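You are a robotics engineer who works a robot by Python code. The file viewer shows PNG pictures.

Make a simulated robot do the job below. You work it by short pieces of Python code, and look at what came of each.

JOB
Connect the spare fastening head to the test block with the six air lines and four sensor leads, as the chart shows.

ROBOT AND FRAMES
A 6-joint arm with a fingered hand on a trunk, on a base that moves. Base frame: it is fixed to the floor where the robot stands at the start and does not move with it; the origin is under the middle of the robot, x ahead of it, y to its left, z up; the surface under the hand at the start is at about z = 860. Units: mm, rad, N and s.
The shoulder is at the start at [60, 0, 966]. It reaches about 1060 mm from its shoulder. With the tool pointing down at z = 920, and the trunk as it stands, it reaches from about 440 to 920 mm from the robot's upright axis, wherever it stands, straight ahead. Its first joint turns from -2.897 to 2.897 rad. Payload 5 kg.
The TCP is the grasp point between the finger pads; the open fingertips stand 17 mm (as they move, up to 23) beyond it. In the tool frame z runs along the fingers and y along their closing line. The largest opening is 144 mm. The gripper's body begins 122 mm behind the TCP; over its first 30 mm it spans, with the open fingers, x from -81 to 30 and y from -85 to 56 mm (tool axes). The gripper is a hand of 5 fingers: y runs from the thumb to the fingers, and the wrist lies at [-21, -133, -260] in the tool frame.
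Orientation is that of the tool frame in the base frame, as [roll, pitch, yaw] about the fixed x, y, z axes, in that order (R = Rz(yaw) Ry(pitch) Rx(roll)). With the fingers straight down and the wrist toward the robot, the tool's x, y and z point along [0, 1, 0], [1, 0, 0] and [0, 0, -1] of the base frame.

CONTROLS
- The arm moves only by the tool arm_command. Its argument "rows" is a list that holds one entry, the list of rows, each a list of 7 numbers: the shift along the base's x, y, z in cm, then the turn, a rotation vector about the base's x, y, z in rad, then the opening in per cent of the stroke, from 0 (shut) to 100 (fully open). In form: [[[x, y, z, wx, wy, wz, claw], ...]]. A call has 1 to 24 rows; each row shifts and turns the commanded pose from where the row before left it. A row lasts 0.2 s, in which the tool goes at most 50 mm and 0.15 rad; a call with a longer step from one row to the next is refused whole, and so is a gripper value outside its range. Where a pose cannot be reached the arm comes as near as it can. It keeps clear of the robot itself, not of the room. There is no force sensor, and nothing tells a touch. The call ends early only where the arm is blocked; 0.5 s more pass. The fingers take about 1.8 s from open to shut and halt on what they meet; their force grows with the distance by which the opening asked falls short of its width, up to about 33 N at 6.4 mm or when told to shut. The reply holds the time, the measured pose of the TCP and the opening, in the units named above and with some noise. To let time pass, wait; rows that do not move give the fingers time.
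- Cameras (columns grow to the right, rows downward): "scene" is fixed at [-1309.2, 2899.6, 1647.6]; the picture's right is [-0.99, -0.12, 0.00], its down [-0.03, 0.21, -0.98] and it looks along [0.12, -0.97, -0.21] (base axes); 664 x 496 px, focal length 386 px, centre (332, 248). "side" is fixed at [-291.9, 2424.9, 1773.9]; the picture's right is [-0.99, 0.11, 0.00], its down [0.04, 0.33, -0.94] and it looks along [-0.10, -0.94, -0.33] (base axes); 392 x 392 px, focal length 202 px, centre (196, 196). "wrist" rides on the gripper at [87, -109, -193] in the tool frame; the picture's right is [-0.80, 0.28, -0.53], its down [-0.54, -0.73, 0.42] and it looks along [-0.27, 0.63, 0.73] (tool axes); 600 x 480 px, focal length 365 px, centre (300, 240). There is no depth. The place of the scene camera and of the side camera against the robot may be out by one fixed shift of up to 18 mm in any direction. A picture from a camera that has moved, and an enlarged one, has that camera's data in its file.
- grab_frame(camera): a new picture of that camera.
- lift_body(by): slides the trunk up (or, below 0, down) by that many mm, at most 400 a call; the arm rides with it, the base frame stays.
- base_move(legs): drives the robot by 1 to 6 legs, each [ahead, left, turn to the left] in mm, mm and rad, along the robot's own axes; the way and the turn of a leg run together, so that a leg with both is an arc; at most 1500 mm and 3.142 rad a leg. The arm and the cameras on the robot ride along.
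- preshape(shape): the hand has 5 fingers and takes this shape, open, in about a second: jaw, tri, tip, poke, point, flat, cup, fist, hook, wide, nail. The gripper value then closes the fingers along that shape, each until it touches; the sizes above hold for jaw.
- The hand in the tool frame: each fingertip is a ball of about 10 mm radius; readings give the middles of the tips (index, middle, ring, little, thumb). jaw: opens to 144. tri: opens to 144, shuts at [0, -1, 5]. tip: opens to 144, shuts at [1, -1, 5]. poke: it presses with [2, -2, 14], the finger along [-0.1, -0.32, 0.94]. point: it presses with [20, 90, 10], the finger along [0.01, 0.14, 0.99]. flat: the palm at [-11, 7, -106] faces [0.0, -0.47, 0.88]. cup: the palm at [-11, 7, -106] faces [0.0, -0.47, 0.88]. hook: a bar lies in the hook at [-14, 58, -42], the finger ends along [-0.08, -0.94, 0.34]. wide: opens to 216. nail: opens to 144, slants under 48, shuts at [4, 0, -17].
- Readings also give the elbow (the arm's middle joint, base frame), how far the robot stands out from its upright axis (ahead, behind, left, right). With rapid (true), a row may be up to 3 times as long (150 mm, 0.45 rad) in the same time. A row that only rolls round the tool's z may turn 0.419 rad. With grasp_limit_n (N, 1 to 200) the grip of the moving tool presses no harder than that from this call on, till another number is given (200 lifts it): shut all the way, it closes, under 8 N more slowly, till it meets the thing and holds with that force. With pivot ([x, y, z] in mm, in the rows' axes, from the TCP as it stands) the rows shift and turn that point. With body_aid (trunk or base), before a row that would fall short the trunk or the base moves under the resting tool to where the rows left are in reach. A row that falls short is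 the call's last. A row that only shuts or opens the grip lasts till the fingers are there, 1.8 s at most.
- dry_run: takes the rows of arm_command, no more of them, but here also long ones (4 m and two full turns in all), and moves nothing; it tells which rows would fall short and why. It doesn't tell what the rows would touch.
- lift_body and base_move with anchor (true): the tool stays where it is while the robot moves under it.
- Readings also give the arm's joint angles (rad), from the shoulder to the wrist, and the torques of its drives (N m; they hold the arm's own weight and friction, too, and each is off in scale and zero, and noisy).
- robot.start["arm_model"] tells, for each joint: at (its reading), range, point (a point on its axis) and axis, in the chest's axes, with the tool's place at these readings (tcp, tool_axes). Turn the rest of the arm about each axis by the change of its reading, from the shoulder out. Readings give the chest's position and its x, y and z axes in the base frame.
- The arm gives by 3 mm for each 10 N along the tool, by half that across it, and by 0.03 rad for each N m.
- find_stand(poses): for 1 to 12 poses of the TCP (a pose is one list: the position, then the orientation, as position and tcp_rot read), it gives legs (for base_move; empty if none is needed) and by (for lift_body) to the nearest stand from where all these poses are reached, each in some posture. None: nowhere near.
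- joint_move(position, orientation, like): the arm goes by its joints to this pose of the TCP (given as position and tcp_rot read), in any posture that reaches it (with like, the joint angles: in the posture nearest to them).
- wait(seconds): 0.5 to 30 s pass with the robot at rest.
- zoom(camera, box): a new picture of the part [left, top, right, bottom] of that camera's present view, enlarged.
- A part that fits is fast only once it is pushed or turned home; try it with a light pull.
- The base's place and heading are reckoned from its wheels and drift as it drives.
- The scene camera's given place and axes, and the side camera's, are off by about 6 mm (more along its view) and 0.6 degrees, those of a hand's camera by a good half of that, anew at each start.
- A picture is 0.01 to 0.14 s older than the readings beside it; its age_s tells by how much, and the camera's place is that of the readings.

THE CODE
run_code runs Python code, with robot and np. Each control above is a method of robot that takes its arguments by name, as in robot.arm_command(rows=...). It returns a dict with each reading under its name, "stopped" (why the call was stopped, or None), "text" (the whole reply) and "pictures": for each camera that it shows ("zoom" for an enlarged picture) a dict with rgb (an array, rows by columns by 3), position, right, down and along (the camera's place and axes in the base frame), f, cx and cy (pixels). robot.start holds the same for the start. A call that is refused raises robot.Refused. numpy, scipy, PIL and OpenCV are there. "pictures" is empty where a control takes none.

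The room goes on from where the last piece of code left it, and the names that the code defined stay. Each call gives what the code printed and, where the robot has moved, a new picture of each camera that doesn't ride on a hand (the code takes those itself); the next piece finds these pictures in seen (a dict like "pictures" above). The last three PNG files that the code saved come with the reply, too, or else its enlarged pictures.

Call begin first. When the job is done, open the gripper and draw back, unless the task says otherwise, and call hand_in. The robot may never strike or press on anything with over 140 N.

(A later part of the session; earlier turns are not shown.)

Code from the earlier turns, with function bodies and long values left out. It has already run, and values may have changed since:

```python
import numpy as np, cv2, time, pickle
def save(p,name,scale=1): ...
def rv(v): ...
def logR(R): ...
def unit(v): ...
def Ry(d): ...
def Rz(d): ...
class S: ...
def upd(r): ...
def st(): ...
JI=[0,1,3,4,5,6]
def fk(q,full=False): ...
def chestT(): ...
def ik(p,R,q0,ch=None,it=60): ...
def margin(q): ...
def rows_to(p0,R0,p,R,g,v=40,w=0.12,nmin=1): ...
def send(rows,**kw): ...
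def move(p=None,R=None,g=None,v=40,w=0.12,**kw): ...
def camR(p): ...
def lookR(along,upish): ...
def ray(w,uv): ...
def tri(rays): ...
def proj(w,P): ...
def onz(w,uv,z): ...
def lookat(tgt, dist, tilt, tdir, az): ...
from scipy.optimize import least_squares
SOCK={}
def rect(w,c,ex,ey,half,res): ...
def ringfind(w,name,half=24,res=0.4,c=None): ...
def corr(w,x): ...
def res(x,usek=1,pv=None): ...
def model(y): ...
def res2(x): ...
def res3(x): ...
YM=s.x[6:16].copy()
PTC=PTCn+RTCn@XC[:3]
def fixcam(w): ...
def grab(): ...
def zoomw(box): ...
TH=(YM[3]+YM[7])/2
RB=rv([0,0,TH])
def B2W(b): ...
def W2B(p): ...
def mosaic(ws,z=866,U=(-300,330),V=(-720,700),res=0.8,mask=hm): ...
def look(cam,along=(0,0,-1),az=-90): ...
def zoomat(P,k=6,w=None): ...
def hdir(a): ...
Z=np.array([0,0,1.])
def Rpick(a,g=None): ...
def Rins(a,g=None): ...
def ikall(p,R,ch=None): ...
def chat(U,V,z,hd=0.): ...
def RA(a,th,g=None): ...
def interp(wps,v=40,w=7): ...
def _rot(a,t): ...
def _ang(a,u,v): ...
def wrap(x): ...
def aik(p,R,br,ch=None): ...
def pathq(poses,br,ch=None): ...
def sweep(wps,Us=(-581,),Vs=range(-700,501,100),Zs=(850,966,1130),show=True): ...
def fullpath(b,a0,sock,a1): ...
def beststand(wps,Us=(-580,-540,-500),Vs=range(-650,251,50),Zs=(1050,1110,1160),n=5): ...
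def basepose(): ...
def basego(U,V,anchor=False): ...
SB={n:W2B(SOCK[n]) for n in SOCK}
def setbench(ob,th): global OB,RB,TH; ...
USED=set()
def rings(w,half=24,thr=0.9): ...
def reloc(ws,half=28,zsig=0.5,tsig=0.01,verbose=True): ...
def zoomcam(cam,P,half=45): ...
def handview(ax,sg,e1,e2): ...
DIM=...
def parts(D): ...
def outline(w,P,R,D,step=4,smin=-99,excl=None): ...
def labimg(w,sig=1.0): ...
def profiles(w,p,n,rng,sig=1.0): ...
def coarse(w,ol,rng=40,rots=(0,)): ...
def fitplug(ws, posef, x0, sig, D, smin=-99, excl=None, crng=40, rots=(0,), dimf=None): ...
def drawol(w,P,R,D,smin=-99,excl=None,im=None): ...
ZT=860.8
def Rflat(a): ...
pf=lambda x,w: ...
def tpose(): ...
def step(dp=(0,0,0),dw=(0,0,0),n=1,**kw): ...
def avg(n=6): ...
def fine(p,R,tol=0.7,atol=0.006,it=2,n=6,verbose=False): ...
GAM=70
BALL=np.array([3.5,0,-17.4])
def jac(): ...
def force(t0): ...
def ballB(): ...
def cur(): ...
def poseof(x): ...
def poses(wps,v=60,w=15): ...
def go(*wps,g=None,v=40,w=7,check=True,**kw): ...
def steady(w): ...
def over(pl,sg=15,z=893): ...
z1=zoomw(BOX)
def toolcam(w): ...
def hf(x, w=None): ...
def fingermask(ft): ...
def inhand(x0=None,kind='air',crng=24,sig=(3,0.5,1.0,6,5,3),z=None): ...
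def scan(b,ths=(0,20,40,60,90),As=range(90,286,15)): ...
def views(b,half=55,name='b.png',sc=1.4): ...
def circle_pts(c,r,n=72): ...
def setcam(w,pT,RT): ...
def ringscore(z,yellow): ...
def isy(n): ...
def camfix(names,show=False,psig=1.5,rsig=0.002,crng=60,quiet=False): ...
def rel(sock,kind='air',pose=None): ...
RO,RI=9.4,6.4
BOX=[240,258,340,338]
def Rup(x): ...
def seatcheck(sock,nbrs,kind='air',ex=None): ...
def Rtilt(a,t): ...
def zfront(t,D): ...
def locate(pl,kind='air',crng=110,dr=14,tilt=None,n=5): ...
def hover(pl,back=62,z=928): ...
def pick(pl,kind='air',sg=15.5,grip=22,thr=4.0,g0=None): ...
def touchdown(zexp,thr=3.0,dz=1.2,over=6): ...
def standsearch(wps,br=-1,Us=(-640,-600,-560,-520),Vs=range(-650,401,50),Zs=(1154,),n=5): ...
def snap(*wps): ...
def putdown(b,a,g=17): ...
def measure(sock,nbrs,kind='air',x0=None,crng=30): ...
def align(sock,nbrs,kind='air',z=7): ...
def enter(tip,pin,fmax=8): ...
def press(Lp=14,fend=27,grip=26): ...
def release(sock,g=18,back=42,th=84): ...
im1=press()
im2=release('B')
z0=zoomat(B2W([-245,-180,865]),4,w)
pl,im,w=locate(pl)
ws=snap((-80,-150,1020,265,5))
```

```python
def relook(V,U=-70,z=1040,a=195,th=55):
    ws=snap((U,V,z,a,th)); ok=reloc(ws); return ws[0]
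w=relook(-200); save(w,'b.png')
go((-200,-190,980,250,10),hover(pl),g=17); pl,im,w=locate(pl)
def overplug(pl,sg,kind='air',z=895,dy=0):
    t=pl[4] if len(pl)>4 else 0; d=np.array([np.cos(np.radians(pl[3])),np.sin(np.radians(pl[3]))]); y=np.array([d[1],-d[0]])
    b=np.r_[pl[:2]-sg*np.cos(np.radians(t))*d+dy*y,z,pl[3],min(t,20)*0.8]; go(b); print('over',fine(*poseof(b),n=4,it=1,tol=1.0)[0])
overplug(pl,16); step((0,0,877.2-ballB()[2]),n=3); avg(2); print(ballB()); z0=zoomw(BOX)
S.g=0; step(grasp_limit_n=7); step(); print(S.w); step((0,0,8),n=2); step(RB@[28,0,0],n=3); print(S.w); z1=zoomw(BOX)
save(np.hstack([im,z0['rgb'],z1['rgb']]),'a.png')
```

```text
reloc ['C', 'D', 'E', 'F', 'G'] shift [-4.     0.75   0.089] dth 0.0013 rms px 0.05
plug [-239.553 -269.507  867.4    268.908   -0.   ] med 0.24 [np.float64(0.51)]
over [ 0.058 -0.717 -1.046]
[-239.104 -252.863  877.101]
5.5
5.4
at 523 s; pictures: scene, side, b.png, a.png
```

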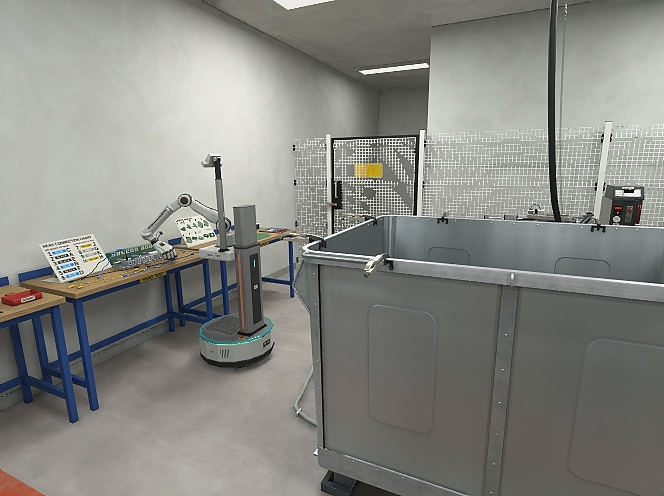

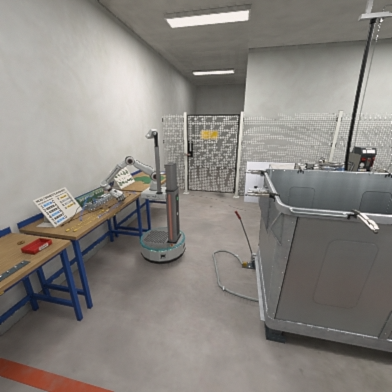

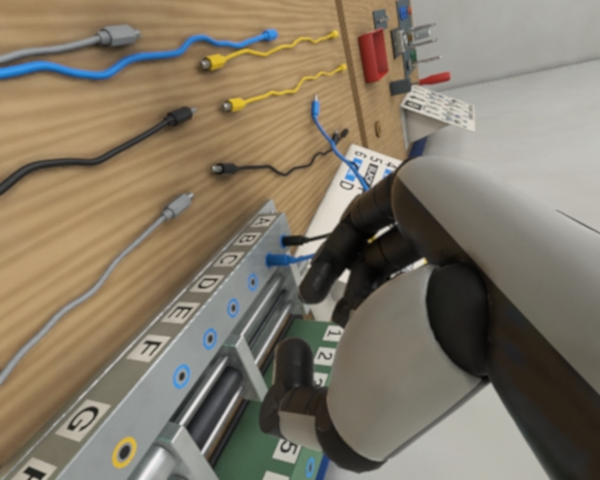

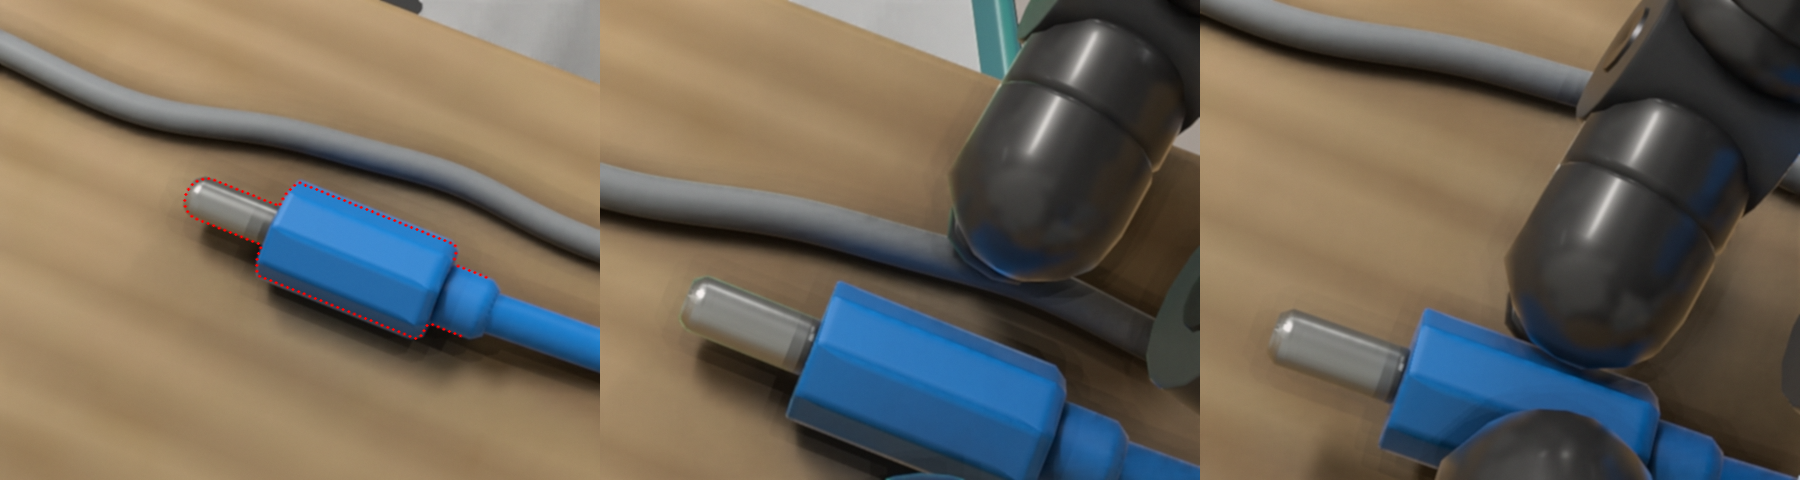

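```python
def reseat(kind='air',zs=ZT,grip=12,thr=4.5,sg=16):
    avg(2); step((0,0,zs+16-ballB()[2]),n=2); S.g=12 if kind=='air' else 14; step(); step()
    step((0,0,4)); touchdown(zs+11.7,thr=thr,dz=1.4)
    S.g=0; step(grasp_limit_n=7); step(); w1=S.w; step(grasp_limit_n=grip); print('grip',w1,S.w,S.r['fingertips'][0],S.r['fingertips'][4])
    step((0,0,8),n=2); step((0,0,22),n=2)
    x,im=inhand([sg,1.8,-3.5,0,0,0],kind,crng=40,sig=(3,1,1,8,4,20)); return im
im0=reseat()
go((-190,-200,990,250,0),(-120,-130,1030,215,25),(-30,-100,1005,212,70),(-3,-86,982,212,90),v=25,w=7)
tip,pin,ax,im=measure('C',['C','D','E']); w=grab(); save(np.hstack([im0,w['rgb'],im]),'c.png'); views([-30,80,920],42)
```

```text
touch  [875.8 877.2 F1.0] [874.4 875.6 F1.0] [873.0 873.7 F3.1] [871.6 872.1 F5.0]
grip 7.7 7.2 [5.2, 11.9, -15.9] [3.6, -16.7, -18.6]
inhand [17.495  3.564 -5.595  1.692  1.885 -0.479] med 0.47 [np.float64(0.74)] ymid 2.0 w 6.7 tip px [ 71.618 311.963]
inhand [17.793  4.159 -3.446  0.263  2.034 -4.719] med 0.56 [np.float64(0.81)] ymid 1.8 w 6.1 tip px [ 69.665 305.345]
camfix [('C', np.float32(0.92)), ('D', np.float32(0.93)), ('E', np.float32(0.94))] cam shift [ 0.574 -1.169  1.082] rot [-2.179  0.778 -1.678] med 0.27 bias 1.10
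tip rel [ 3.677 -6.682 38.209] pinch axis pt [ 3.035 -5.672 69.98 ] tilt 2.2 axis [ 0.02  -0.032 -0.999]
at 546 s; pictures: scene, side, c.png, b.png
```

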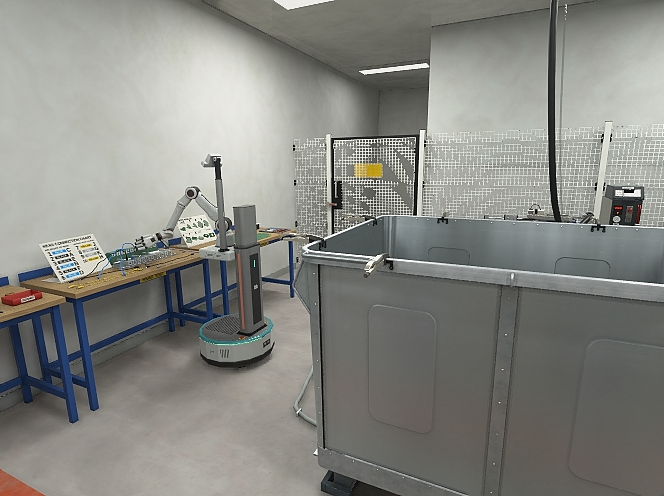

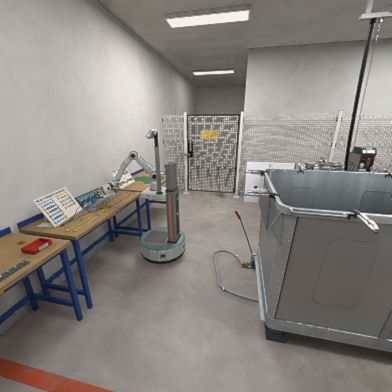

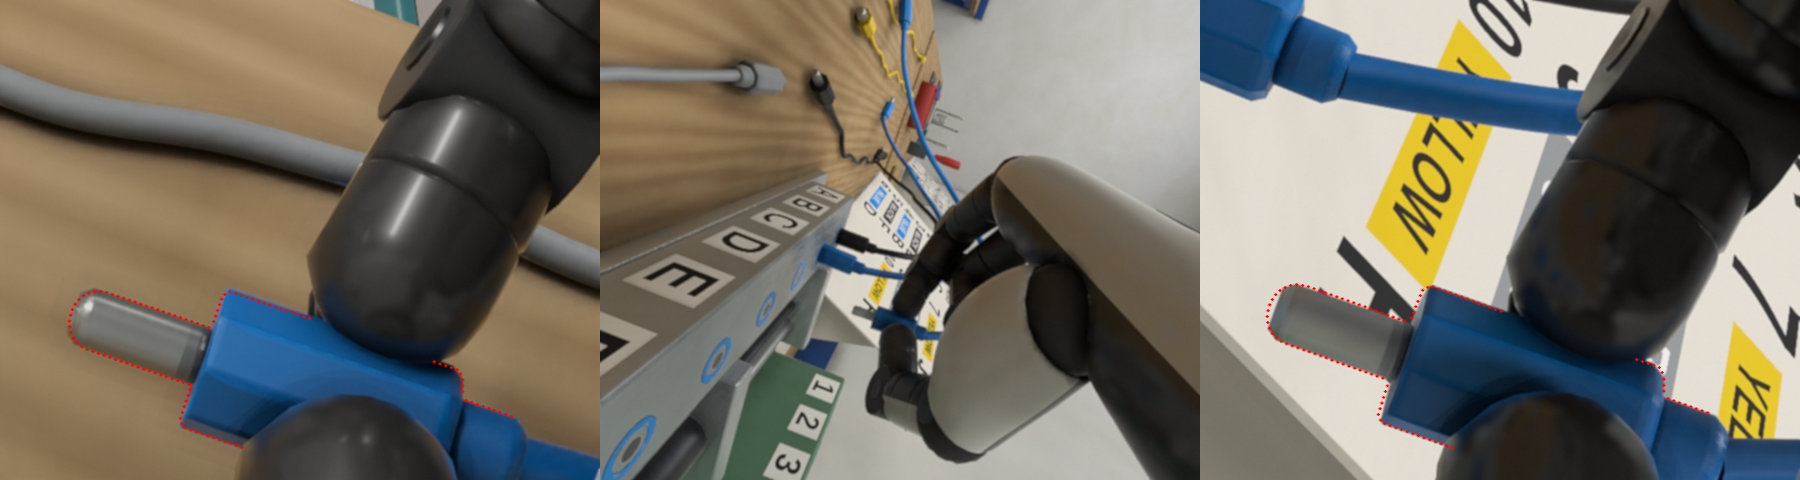

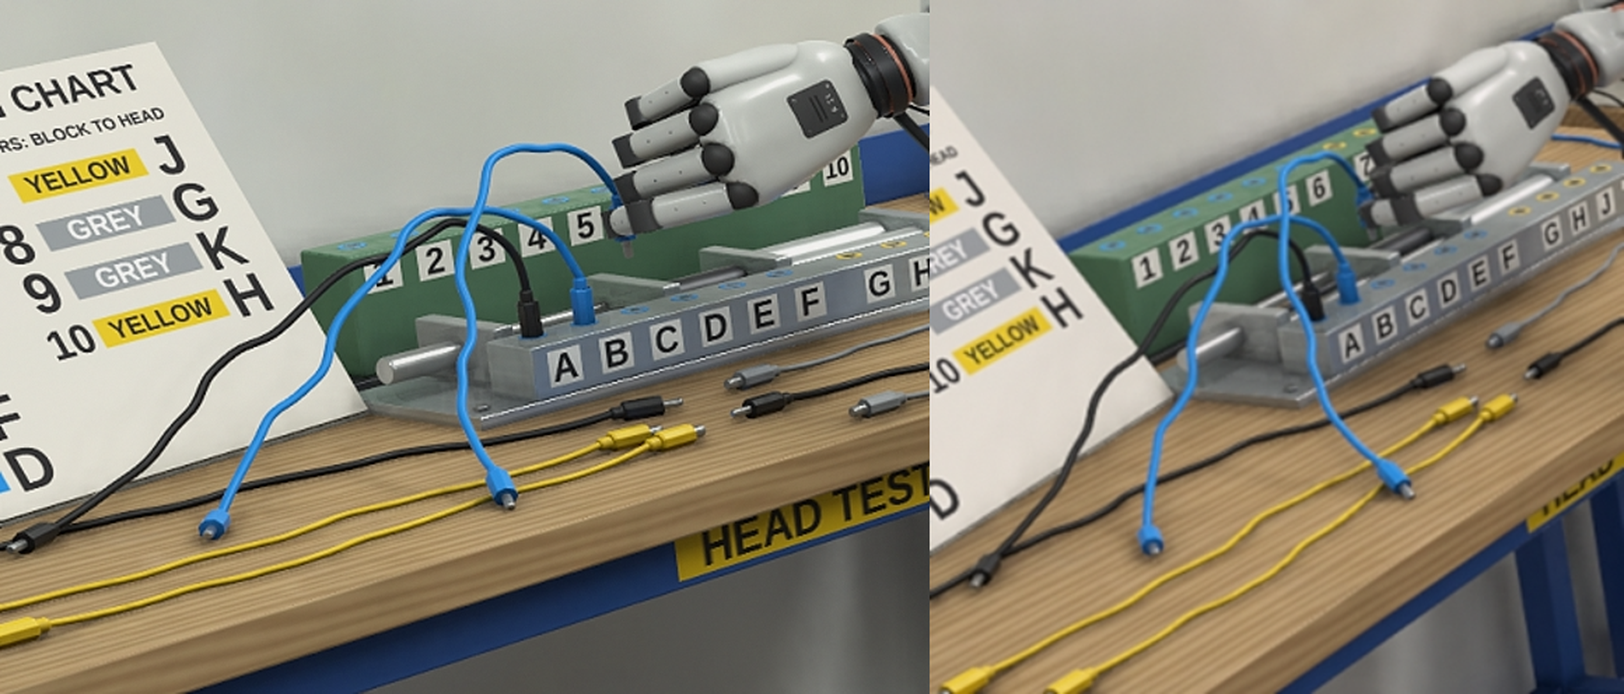

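```python
tip,pin,im=align('C',['C','D','E'])
ok=False; im2=np.zeros((480,600,3),np.uint8)
if np.hypot(*tip[:2])<1.6: ok,im2=enter(tip,pin)
save(np.hstack([im,im2]),'a.png')
```

```text
tip rel [ 3.677 -6.682 38.209] pinch axis pt [ 3.035 -5.672 69.98 ] tilt 2.2 axis [ 0.02  -0.032 -0.999]
inhand [17.709  3.975 -3.778  0.535  1.837 -4.503] med 0.60 [np.float64(0.81)] ymid 1.8 w 6.1 tip px [ 70.784 305.445]
camfix [('C', np.float32(0.89)), ('D', np.float32(0.91)), ('E', np.float32(0.92))] cam shift [ 1.12  -1.348  1.116] rot [-1.554  0.696 -1.22 ] med 0.23 bias 1.19
tip rel [ 0.628  0.178 25.929] pinch axis pt [-0.081  0.993 57.62 ] tilt 2.0 axis [ 0.022 -0.026 -0.999]
inhand [17.688  3.829 -4.26   0.677  2.062 -4.551] med 0.71 [np.float64(0.87)] ymid 1.8 w 6.1 tip px [ 70.677 307.01 ]
camfix [('C', np.float32(0.7)), ('D', np.float32(0.82)), ('E', np.float32(0.87))] cam shift [ 0.718 -0.772  1.48 ] rot [-0.769  2.585 -0.4  ] med 0.29 bias 1.13
tip rel [0.624 0.948 6.349] pinch axis pt [-0.152  1.822 38.015] tilt 2.1 axis [ 0.024 -0.028 -0.999]
enter  [-1.2 F1.2] [-1.6 F8.0] [-1.9 F11.8] [-1.4 F14.5] [-4.1 F14.2] w 6.0
at 557 s; pictures: scene, side, a.png
```

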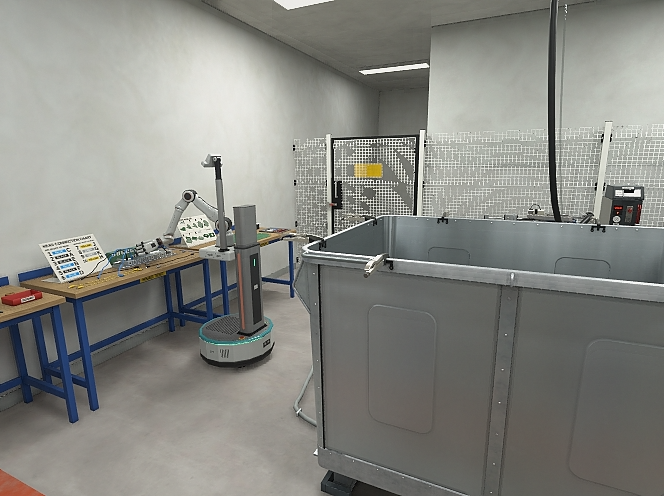

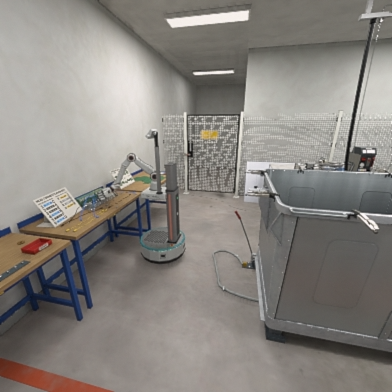

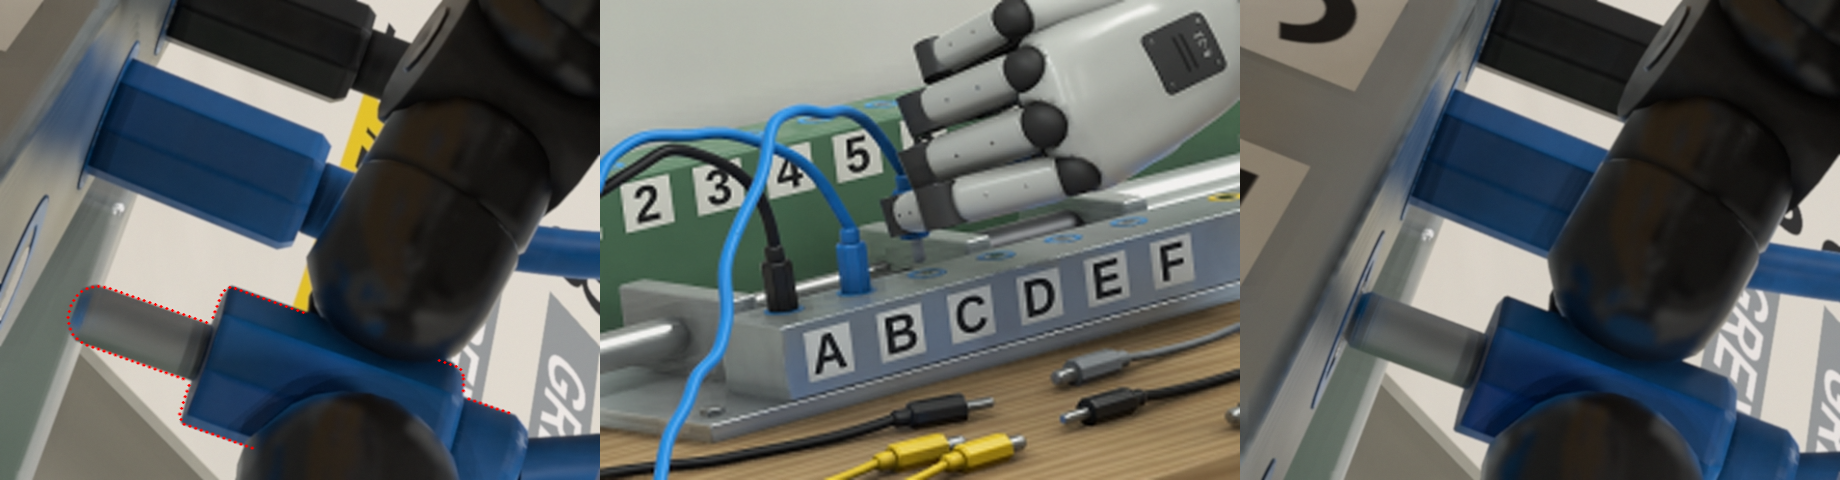

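```python
step((0,0,14),n=2); step((0,0,30),n=2); print(S.w)
OB0=np.array([YM[0],YM[1],0.]); RB0=rv([0,0,(YM[3]+YM[7])/2])
SBOX=[104,232,176,286]
def scenepic(n=3):
    zs_=[robot.zoom(camera='scene',box=SBOX)['pictures']['zoom'] for k in range(n)]
    z=dict(zs_[0]); z['rgb']=np.mean([q['rgb'].astype(np.float32) for q in zs_],0); z['noise']=np.std(zs_[0]['rgb'].astype(float)-zs_[-1]['rgb']); return z
bg=scenepic(); print(bg['rgb'].shape,bg['f'],bg['noise'])
im=cv2.resize(bg['rgb'],None,fx=2.5,fy=2.5,interpolation=cv2.INTER_CUBIC).clip(0,255).astype(np.uint8)
for n in SB:
    uv=proj(bg,OB0+RB0@SB[n])[0]*2.5; cv2.drawMarker(im,(int(uv[0]),int(uv[1])),(255,0,0),cv2.MARKER_CROSS,9,1)
save(im[200:1000],'a.png')
```

```text
5.4
(496, 664, 3) 3543.6 1.3906320139242518
at 559 s; pictures: scene, side, a.png
```

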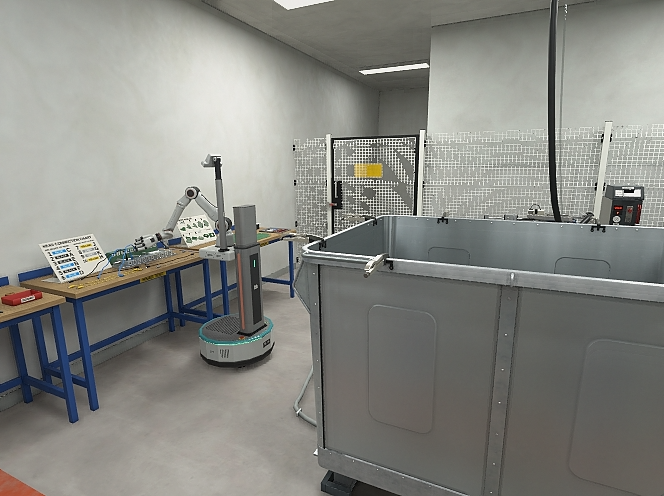

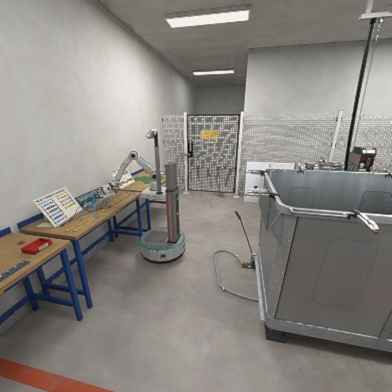

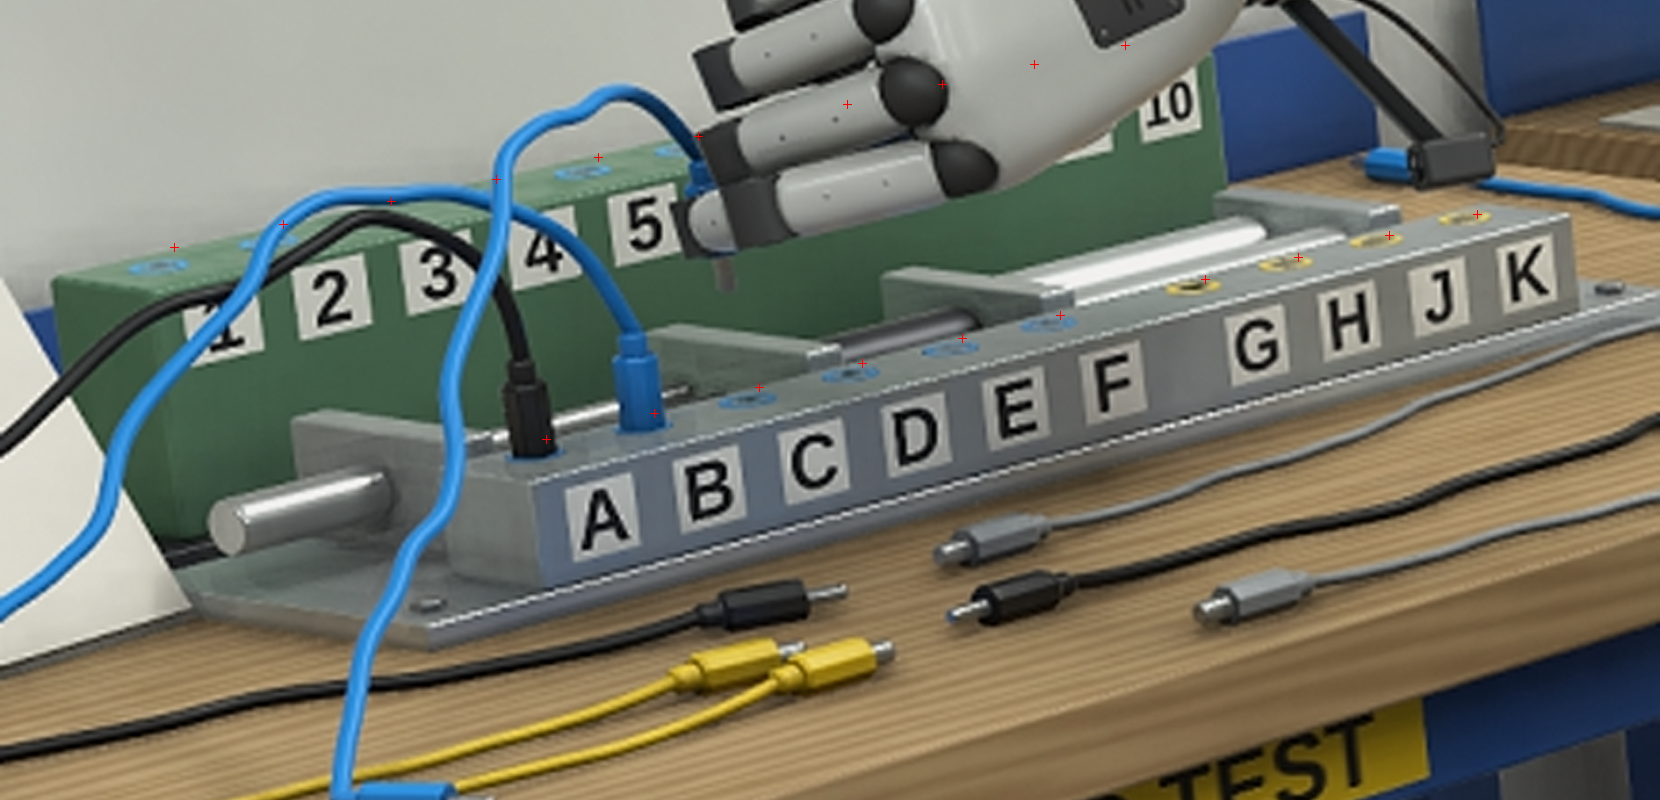

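```python
def scal(z,x):
    z=dict(z); Rc=camR(z); u_,_,v_=np.linalg.svd(Rc); Rc=u_@v_@rv(x[3:6]); z['position']=z['position']+x[:3]; z['right'],z['down'],z['along']=Rc.T; return z
ob=[]
for n in ['C','D','E','F','G','H','J','K','1','5']:
    P=OB0+RB0@SB[n]; uv=proj(bg,P)[0]+[-5.3,4.5]; sc=ringscore(bg,isy(n)); best=(-9,)
    x0,y0=int(uv[0])-16,int(uv[1])-7; pat=sc[y0:y0+15,x0:x0+33]
    for dx in np.arange(-3,3.01,0.2):
        for dy in np.arange(-4,4.01,0.5):
            T=np.zeros((15*4,33*4),np.uint8); sh=uv+[dx,dy]-proj(bg,P)[0]-[x0,y0]
            for r,c in ((RO,255),(RI,0)): cv2.fillPoly(T,[np.round(((proj(bg,circle_pts(P,r,24))+sh)*4-0.5)*8).astype(np.int32)],c,cv2.LINE_AA,3)
            T=cv2.GaussianBlur(cv2.resize(T.astype(np.float32),(33,15),interpolation=cv2.INTER_AREA),(0,0),1.0); q=np.corrcoef(T.ravel(),pat.ravel())[0,1]
            if q>best[0]: best=(q,uv+[dx,dy])
    ob.append((P,best[1])); print(n,best[0].round(2),best[1]-proj(bg,P)[0])
s=least_squares(lambda x:np.r_[np.ravel([proj(scal(bg,x),P)[0]-uv for P,uv in ob])/0.3,x[:3]/15,x[3:]/0.02],np.zeros(6),loss='soft_l1',x_scale=[10,10,10,.01,.01,.01]); XS=s.x; print(XS,s.fun[:-6].reshape(-1,2)[:,0]*0.3)
def sceneplane(z,sock,half=30,res=0.15):
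    z=scal(z,XS); P=OB0+RB0@SB[sock]; v=P-z['position']; e=unit([v[1],-v[0],0])
    n=int(half/res); gx=np.arange(-n,n+1)*res; gz=np.arange(40,-8,-res); X,Zz=np.meshgrid(gx,gz)
    uv=proj(z,(P+X[...,None]*e+Zz[...,None]*Z).reshape(-1,3)).reshape(*X.shape,2).astype(np.float32)-0.5
    return cv2.remap(z['rgb'].astype(np.float32),uv[...,0],uv[...,1],cv2.INTER_CUBIC),gx,gz,RB0.T@e
def scenepin(sock,tipz,kind='air'):
    a,gx,gz,e=sceneplane(scenepic(2),sock); b,_,_,_=sceneplane(S.bg,sock)
    gain=np.median(a[:,:60].reshape(-1,3)/np.maximum(b[:,:60].reshape(-1,3),1),0); d=np.linalg.norm(a/gain-b,axis=2)
    rows=(gz>tipz+2)&(gz<tipz+8); pr=np.minimum(d[rows],40).mean(0); k=int(2*DIM[kind]['rp']/0.15); ker=np.r_[-np.ones(k//2),np.ones(k),-np.ones(k//2)]
    c=np.convolve(pr,ker,'same')/k; c[np.abs(gx)>9]=-99; x=gx[c.argmax()]
    im=np.clip(a,0,255).astype(np.uint8); i0=len(gx)//2
    for xx,col in ((0,(255,0,0)),(x,(255,255,0))):
        i=int(i0+xx/0.15); cv2.line(im,(i,int((40-tipz+1)/0.15)),(i,im.shape[0]),col,1)
    for m in range(-10,11,2): i=int(i0+m/0.15); cv2.line(im,(i,im.shape[0]-6),(i,im.shape[0]),(255,255,255),1)
    print('scene: pin at %.2f mm (score %.0f)'%(x,c.max()),'along',e[:2]); return x,c.max(),e,im
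S.bg=bg
tip,pin,ax,im=measure('C',['C','D','E']); step(RB@(np.array([0,0,7])-tip),n=3); tip,pin,ax,im=measure('C',['C','D','E'])
x,q,e,im2=scenepin('C',tip[2]); print('wrist says',tip@e)
save(np.hstack([im,cv2.resize(im2,(600,480))]),'a.png',1.3)
```

```text
C 0.94 [-4.5  5. ]
D 0.95 [-4.5  4.5]
E 0.95 [-4.7  4. ]
F 0.96 [-4.9  4. ]
G 0.96 [-4.9  3. ]
H 0.95 [-4.9  2.5]
J 0.95 [-5.1  2. ]
K 0.74 [-5.5  1.5]
1 0.94 [-6.1  8. ]
5 0.94 [-6.3  6. ]
[ 6.164  0.632 -4.058 -0.004  0.003  0.013] [ 0.017 -0.089  0.006  0.101 -0.056 -0.159 -0.061  0.238  0.063 -0.027]
inhand [15.895  3.462 -4.568 -5.436  2.433 -8.122] med 0.57 [np.float64(0.83)] ymid 1.4 w 5.4 tip px [ 90.335 306.347]
camfix [('C', np.float32(0.91)), ('D', np.float32(0.93)), ('E', np.float32(0.92))] cam shift [ 0.33  -2.189  0.961] rot [-0.052 -1.049 -3.062] med 0.28 bias 1.10
tip rel [-0.676 -0.377 39.226] pinch axis pt [ 1.16   2.307 68.944] tilt 6.2 axis [-0.061 -0.09  -0.994]
inhand [15.886  3.137 -4.847 -5.855  2.842 -6.997] med 0.53 [np.float64(0.91)] ymid 1.5 w 6.4 tip px [ 91.136 305.327]
camfix [('C', np.float32(0.68)), ('D', np.float32(0.84)), ('E', np.float32(0.88))] cam shift [ 1.009 -0.903  0.636] rot [ 1.628  1.191 -0.843] med 0.28 bias 1.10
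tip rel [ 0.089 -0.574  6.632] pinch axis pt [ 2.069  2.381 36.305] tilt 6.8 axis [-0.066 -0.099 -0.993]
scene: pin at 0.90 mm (score 26) along [-0.604 -0.797]
wrist says 0.40361925503515345
at 566 s; pictures: scene, side, a.png
```

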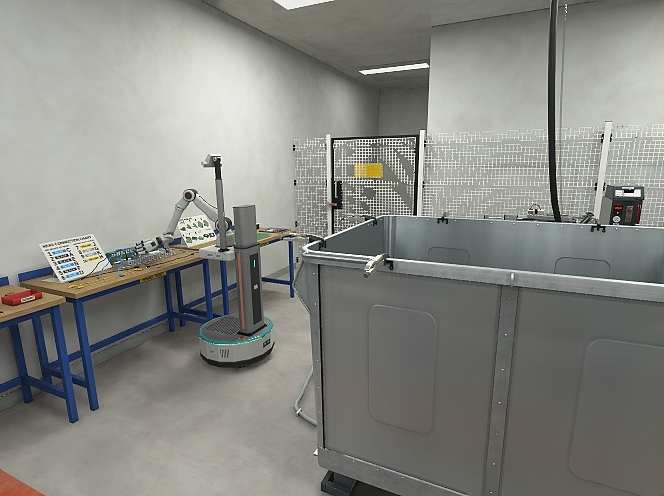

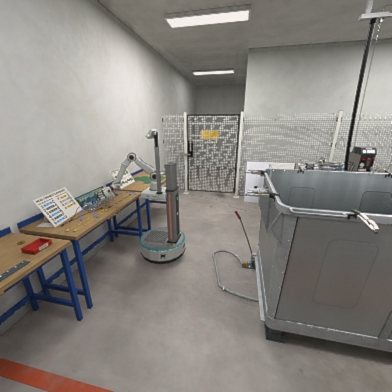

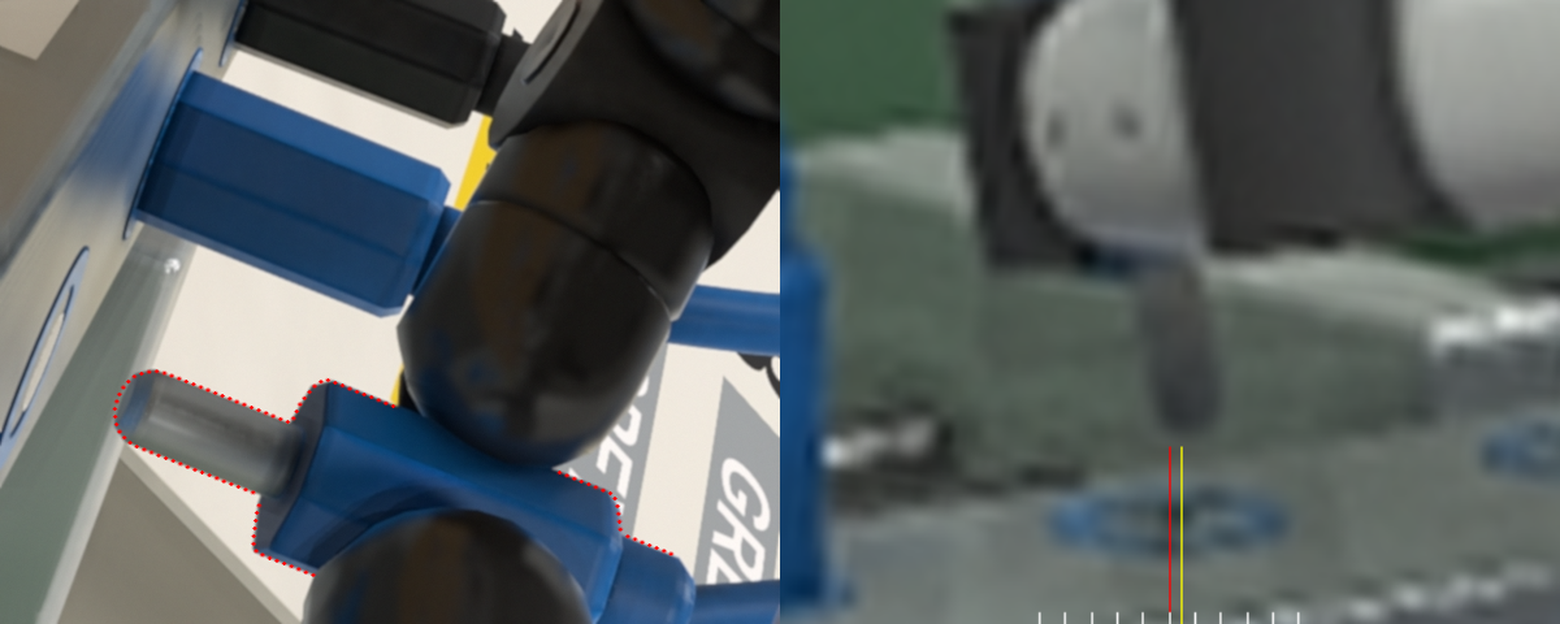

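```python
def fuse(sock,tip,pin,ax,kind='air'):
    x,q,e,im2=scenepin(sock,tip[2],kind); r=RB.T@(SOCK[sock]-(S.p+S.R@PTC)); r[2]=0; r=unit(r)
    dx=x+(ax@e)*5-tip@e; d=r*dx/(r@e); print('  range correction %.1f'%(dx/(r@e)))
    if q<8 or abs(dx)>6.5: print('  scene not trusted'); d=d*0
    return tip+d,pin+d*0.6,cv2.resize(im2,(600,480))
def align(sock,nbrs,kind='air',z=7,scene=True):
    tip,pin,ax=rel(sock,kind)
    if np.hypot(*tip[:2])>5: step(RB@np.r_[-tip[:2],0],n=2); tip=np.r_[0,0,tip[2]]
    if scene: S.bg=scenepic()
    step(RB@(np.array([0,0,z])-tip),n=3); tip,pin,ax,im=measure(sock,nbrs,kind)
    if scene: tip,pin,im2=fuse(sock,tip,pin,ax,kind)
    else: im2=im
    if np.hypot(*tip[:2])>1.3:
        step(RB@np.array([-tip[0],-tip[1],-1.0])); tip,pin,ax,im=measure(sock,nbrs,kind)
        if scene: tip,pin,im2=fuse(sock,tip,pin,ax,kind)
    print('fused tip',tip); return tip,pin,np.hstack([im,im2])
def enter(tip,pin):
    step(RB@np.array([-tip[0]*0.8,-tip[1]*0.8,2.0-tip[2]]),n=2); avg(3); S.t0=S.tq.copy(); S.b0=ballB()-[0,0,2.0]
    off=(pin-tip)[:2]; s=''; ok=True
    for k,d in enumerate([(0,0,-3.5),(0,0,-2.0),(*(-off*0.3),-1.5),(*(-off*0.4),-1.5),(*(-off*0.3),-1.5)]):
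        step(RB@np.array(d,float)); avg(2); F=force(S.t0); dz=(ballB()-S.b0)[2]; s+=' [%.1f F%.1f]'%(dz,F[2])
        if k in(1,2) and F[2]>(5.5 if k==1 else 8.5) and dz>-3.2: ok=False; break
    print('enter',s,'w',S.w,'ok',ok); im=zoomw(BOX)['rgb']
    if not ok: step((0,0,13),n=2)
    return ok,im
def press(Lp=14,fend=24,grip=26):
    step(grasp_limit_n=grip); s=''
    for k in range(12):
        step((0,0,-1.9)); avg(2); F=force(S.t0); dz=(ballB()-S.b0)[2]; s+=' [%.1f F%.0f]'%(dz,F[2])
        if (F[2]>fend and dz<-Lp-1.5) or F[2]>fend+10 or dz<-Lp-7: break
    print('press',s,'Fxy',F[:2],'w',S.w); im=zoomw(BOX)['rgb']
    step((0,0,min(F[2],36)/3.8),n=2); return im
def release(sock,g=18,back=42,th=84):
    S.g=g; step(); step(); USED.add(sock); c=cur(); h=np.array([np.cos(np.radians(c[3])),np.sin(np.radians(c[3]))]); y=np.array([h[1],-h[0]])
    go((*(c[:2]+h*18),c[2]+3,c[3],c[4]-2),(*(c[:2]+h*back-y*20),c[2]+12,c[3],th),v=12); avg(1)
    return zoomat(SOCK[sock]+[0,0,8],6,steady(grab()))['rgb']
tip,pin,im2=fuse('C',tip,pin,ax); print(tip)
ok,im0=enter(tip,pin); ims=[im0]
if ok: ims+=[press(),release('C')]
save(np.hstack(ims),'a.png')
```

```text
scene: pin at 1.65 mm (score 24) along [-0.604 -0.797]
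  range correction -1.8
[-0.892 -2.14   6.632]
enter  [-1.8 F-0.6] [-2.5 F-0.1] [-3.7 F4.1] [-3.9 F4.4] [-5.3 F7.0] w 5.4 ok True
press  [-7.9 F5] [-8.3 F13] [-8.5 F13] [-10.0 F16] [-12.1 F19] [-14.3 F18] [-16.4 F16] [-16.5 F21] [-17.8 F24] Fxy [-5.667 -6.153] w 5.1
at 594 s; pictures: scene, side, a.png
```

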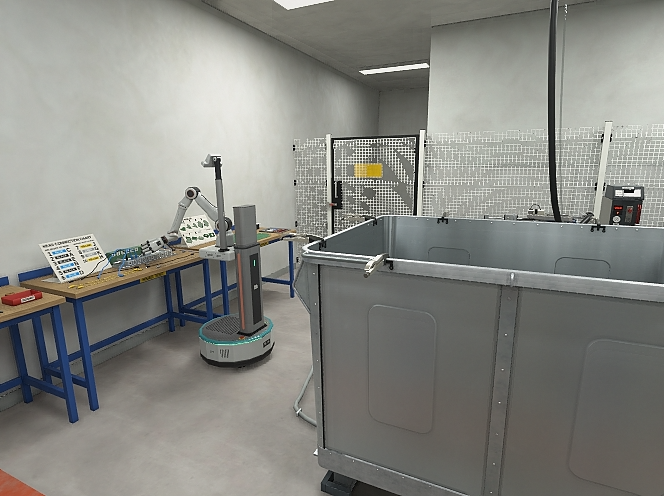

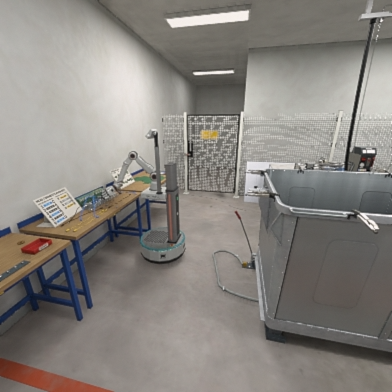

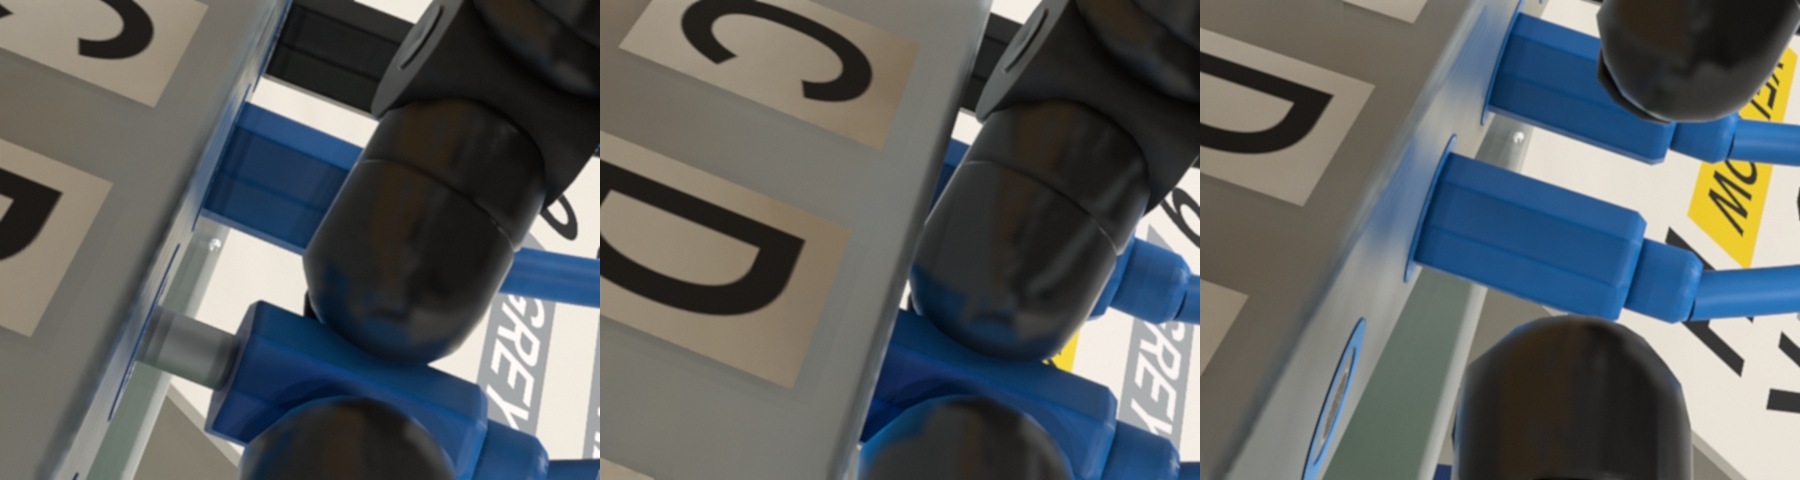

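```python
def finish(sock,a,nbrs,kind='air',th=86,fend=28,inplace=False):
    s=SB[sock]; h=np.array([np.cos(np.radians(a)),np.sin(np.radians(a))]); y=np.array([h[1],-h[0]]); g=18 if kind=='air' else 20
    if not inplace: go((*(s[:2]+h*24),s[2]+21,a,th),g=g,v=12); avg(2); camfix(nbrs,quiet=True); bb=RB.T@(S.fix[0]+S.fix[1]@BALL-SOCK[sock]); step(RB@(np.r_[y*1.0,18.5]-bb),n=3)
    S.g=0; step(grasp_limit_n=7); step(); step(grasp_limit_n=200); avg(2); t0=S.tq.copy(); b0=ballB(); s_='w %.1f'%S.w
    for k in range(7):
        step((0,0,-2.0)); avg(2); F=force(t0); dz=(ballB()-b0)[2]; s_+=' [%.1f F%.0f]'%(dz,F[2])
        if F[2]>fend or dz<-6: break
    print('finish',s_); step((0,0,2.0*(k+1)+dz-0.5),n=2)
    return release(sock,g)
def gapview(sock):
    return zoomat(SOCK[sock]+[0,0,3],12,steady(grab()))['rgb']
g0=gapview('C'); im=finish('C',212,['D','E','F']); g1=gapview('C'); save(np.hstack([g0,g1,gapview('B')]),'a.png')
```

```text
finish w 9.4 [-0.3 F4] [-0.6 F9] [-1.0 F15] [-1.2 F19] [-1.5 F25] [-2.1 F31]
at 611 s; pictures: scene, side, a.png
```

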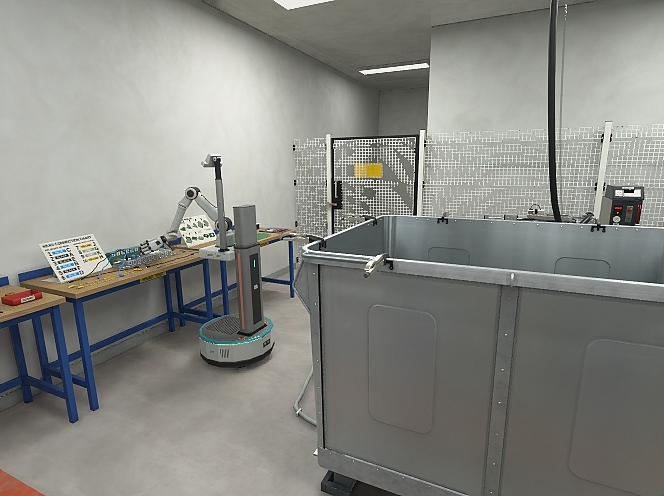

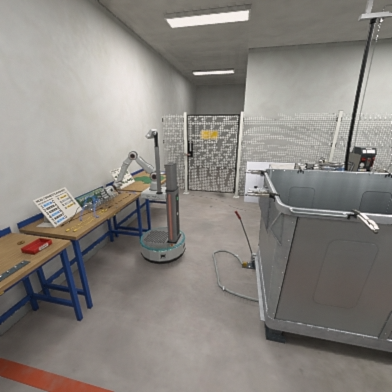

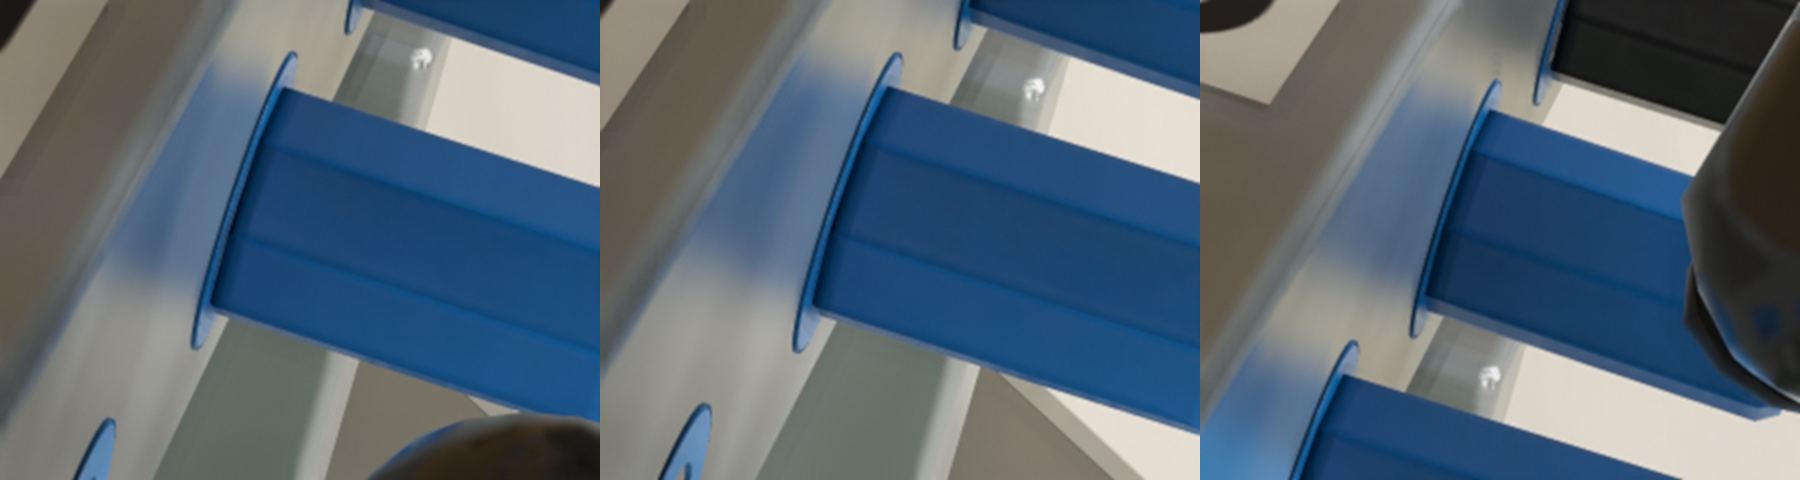

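```python
go((-90,-150,990,212,70),(-170,-170,1080,190,20))
S.br=-1
def go(*wps,g=None,v=40,w=7,check=True,**kw):
    if g is not None: S.g=g
    c=cur(); c[3]+=360*np.round((wps[0][3]-c[3])/360)
    P=[poseof(x) for x in interp([c]+[np.array(x,float) for x in wps],v,w)[1:]]
    if check:
        m,Q=pathq(P,S.br)
        assert m>-0.05 and min(margin(q) for q in Q)>0.02 and np.abs(Q[0]-S.q).max()<1,('path',m,None if Q is None else Q[:,JI])
    return follow(P,**kw)
def follow(P,**kw):
    rows=[]; p0,R0=S.p,S.R
    for p,R in P: rows+=rows_to(p0,R0,p,R,S.g,49,0.148); p0,R0=p,R
    r=send(rows,**kw); S.err=(RB.T@(S.p-p0),logR(S.R@R0.T)); return r
def armfor(b,wq,q0,ch):
    q=np.array(q0,float); q[4:]=wq; tgt=ch[1].T@(B2W(b)-ch[0])
    for k in range(25):
        p,R,pts,axs=fk(q,True); pb=p+R@BALL; e=tgt-pb
        if np.linalg.norm(e)<0.05: break
        J=np.array([np.cross(a,pb-o) for o,a in zip(pts[:3],axs[:3])]).T
        dq=J.T@np.linalg.solve(J@J.T+200*np.eye(3),e); q[[0,1,3]]+=dq/max(1,np.abs(dq).max()/0.3)
    return (q,ch[0]+ch[1]@p,ch[1]@R) if np.linalg.norm(e)<0.5 else None
SPH=np.array([[4,15,-17,11],[3,-16,-18,11],[4,41,-23,12],[4,59,-50,13],[12,48,-113,16],[2,-51,-27,14],[3,-52,-75,16],[3,-35,-110,27],[-20,50,-45,14],[-20,8,-45,14],[-46,45,-53,14],[-68,40,-68,14],[-70,45,-115,16],[-40,45,-115,16],[-25,10,-135,32],[-25,-35,-160,42],[-21,-80,-195,42],[-21,-133,-260,60],[88,-112,-205,26],[50,-98,-198,12]],float)
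C0=np.array([83.7,75.1,861]); CE1=unit(np.array([28,492,861.])-C0); CE2=np.array([252.9,97.7,1118])-C0; CL2=np.linalg.norm(CE2); CE2/=CL2
def boxd(P,lo,hi): return np.linalg.norm(np.maximum(np.maximum(np.array(lo)-P,P-np.array(hi)),0),axis=1)
def clear(p,R):
    P=W2B(p+SPH[:,:3]@R.T); r=SPH[:,3]; d=P-C0
    near=C0+np.clip(d@CE1,0,421)[:,None]*CE1+np.clip(d@CE2,0,CL2)[:,None]*CE2
    return dict(chart=(np.linalg.norm(P-near,axis=1)-r).min(),block=(boxd(P,[162,-430,860],[208,30,961.5])-r).min(),head=(boxd(P,[-22,-425,860],[125,70,913])-r).min(),table=(boxd(P,[-283,-645,800],[330,583,861])-r).min(),wall=(335-P[:,0]-r).min())
def jpath(q0,b0,wps,ch,v=22,dw=0.085):
    # wps: (U,V,z,q5,q6,q7)
    out=[]; q=np.array(q0,float); a=np.r_[b0,q[4:]]
    for b in wps:
        b=np.array(b,float); n=int(max(1,np.ceil(np.linalg.norm(b[:3]-a[:3])/v),np.ceil(np.abs(b[3:]-a[3:]).max()/dw)))
        for i in range(n):
            x=a+(b-a)*(i+1)/n; r=armfor(x[:3],x[3:],q,ch)
            if r is None: return None
            q=r[0]; out.append(r)
        a=b
    return out
def describe(path,k=5,anchor=None):
    g=np.radians(GAM)
    for q,p,R in path[::k]+[path[-1]]:
        b=W2B(p+R@BALL); d=RB.T@R@[np.sin(g),0,np.cos(g)]; c=clear(p,R); m=min(c,key=c.get)
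        print(b.round(0),'pin',d.round(2),'y',(RB.T@R[:,1]).round(2),'q',q[JI].round(2),m,round(c[m]),'' if anchor is None else 'L %.0f'%np.linalg.norm(b-d*20-SB[anchor]-[0,0,34]))
pk=[(-225,200,930,155,10),(-225,200,875,155,15)]; ins=[(170,-30,1080,215,80),(185,0,1030,215,90),(185,0,975,215,90)]
res=[]
for U in (-620,-580,-540,-500):
    for V in range(-300,301,50):
        for z in (1000,1080,1154):
            ch=chat(U,V,z,TH); m1,Q1=pathq(poses(pk),1,ch); m2,Q2=pathq(poses(ins),1,ch)
            if min(m1,m2)>0: res.append((round(min(m1,m2),2),U,V,z,Q1[-1][JI].round(2),Q2[-1][JI].round(2)))
for r in sorted(res,key=lambda r:-r[0])[:12]: print(r)
```

```text
(np.float64(0.26), -620, -150, 1080, array([-0.58,  0.19,  2.31,  1.2 ,  0.46, -1.83]), array([0.13, 0.84, 1.34, 0.98, 1.53, 2.33]))
(np.float64(0.26), -620, -150, 1154, array([-0.58,  0.39,  2.3 ,  1.67,  0.46, -2.33]), array([0.13, 0.97, 1.32, 1.01, 1.52, 2.23]))
(np.float64(0.25), -620, -200, 1080, array([-0.68,  0.26,  2.22,  1.19,  0.4 , -1.7 ]), array([0.05, 0.83, 1.37, 1.05, 1.45, 2.36]))
(np.float64(0.24), -620, -200, 1154, array([-0.68,  0.44,  2.21,  1.7 ,  0.39, -2.24]), array([0.05, 0.96, 1.35, 1.1 , 1.44, 2.25]))
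(np.float64(0.23), -620, -100, 1000, array([-0.46, -0.04,  2.33,  0.77,  0.65, -1.55]), array([0.21, 0.76, 1.28, 0.86, 1.65, 2.43]))
(np.float64(0.23), -580, -200, 1154, array([-0.75,  0.39,  2.31,  1.9 ,  0.38, -2.38]), array([0.06, 0.86, 1.53, 1.13, 1.44, 2.16]))
(np.float64(0.22), -540, -200, 1000, array([-0.82, -0.05,  2.34,  0.71,  0.4 , -1.09]), array([0.06, 0.51, 1.68, 1.05, 1.46, 2.36]))
(np.float64(0.21), -580, -150, 1000, array([-0.64, -0.06,  2.35,  0.77,  0.53, -1.35]), array([0.14, 0.62, 1.5 , 0.95, 1.55, 2.39]))
(np.float64(0.2), -620, -250, 1080, array([-0.77,  0.33,  2.11,  1.12,  0.35, -1.53]), array([-0.02,  0.83,  1.37,  1.13,  1.37,  2.39]))
(np.float64(0.2), -580, -200, 1080, array([-0.75,  0.19,  2.31,  1.31,  0.35, -1.75]), array([0.06, 0.73, 1.55, 1.08, 1.45, 2.28]))
(np.float64(0.19), -620, -100, 1154, array([-0.46,  0.35,  2.38,  1.6 ,  0.52, -2.41]), array([0.21, 0.99, 1.28, 0.93, 1.59, 2.21]))
(np.float64(0.18), -620, -250, 1154, array([-0.77,  0.5 ,  2.11,  1.68,  0.33, -2.1 ]), array([-0.02,  0.95,  1.35,  1.17,  1.37,  2.28]))
at 614 s; pictures: scene, side
```

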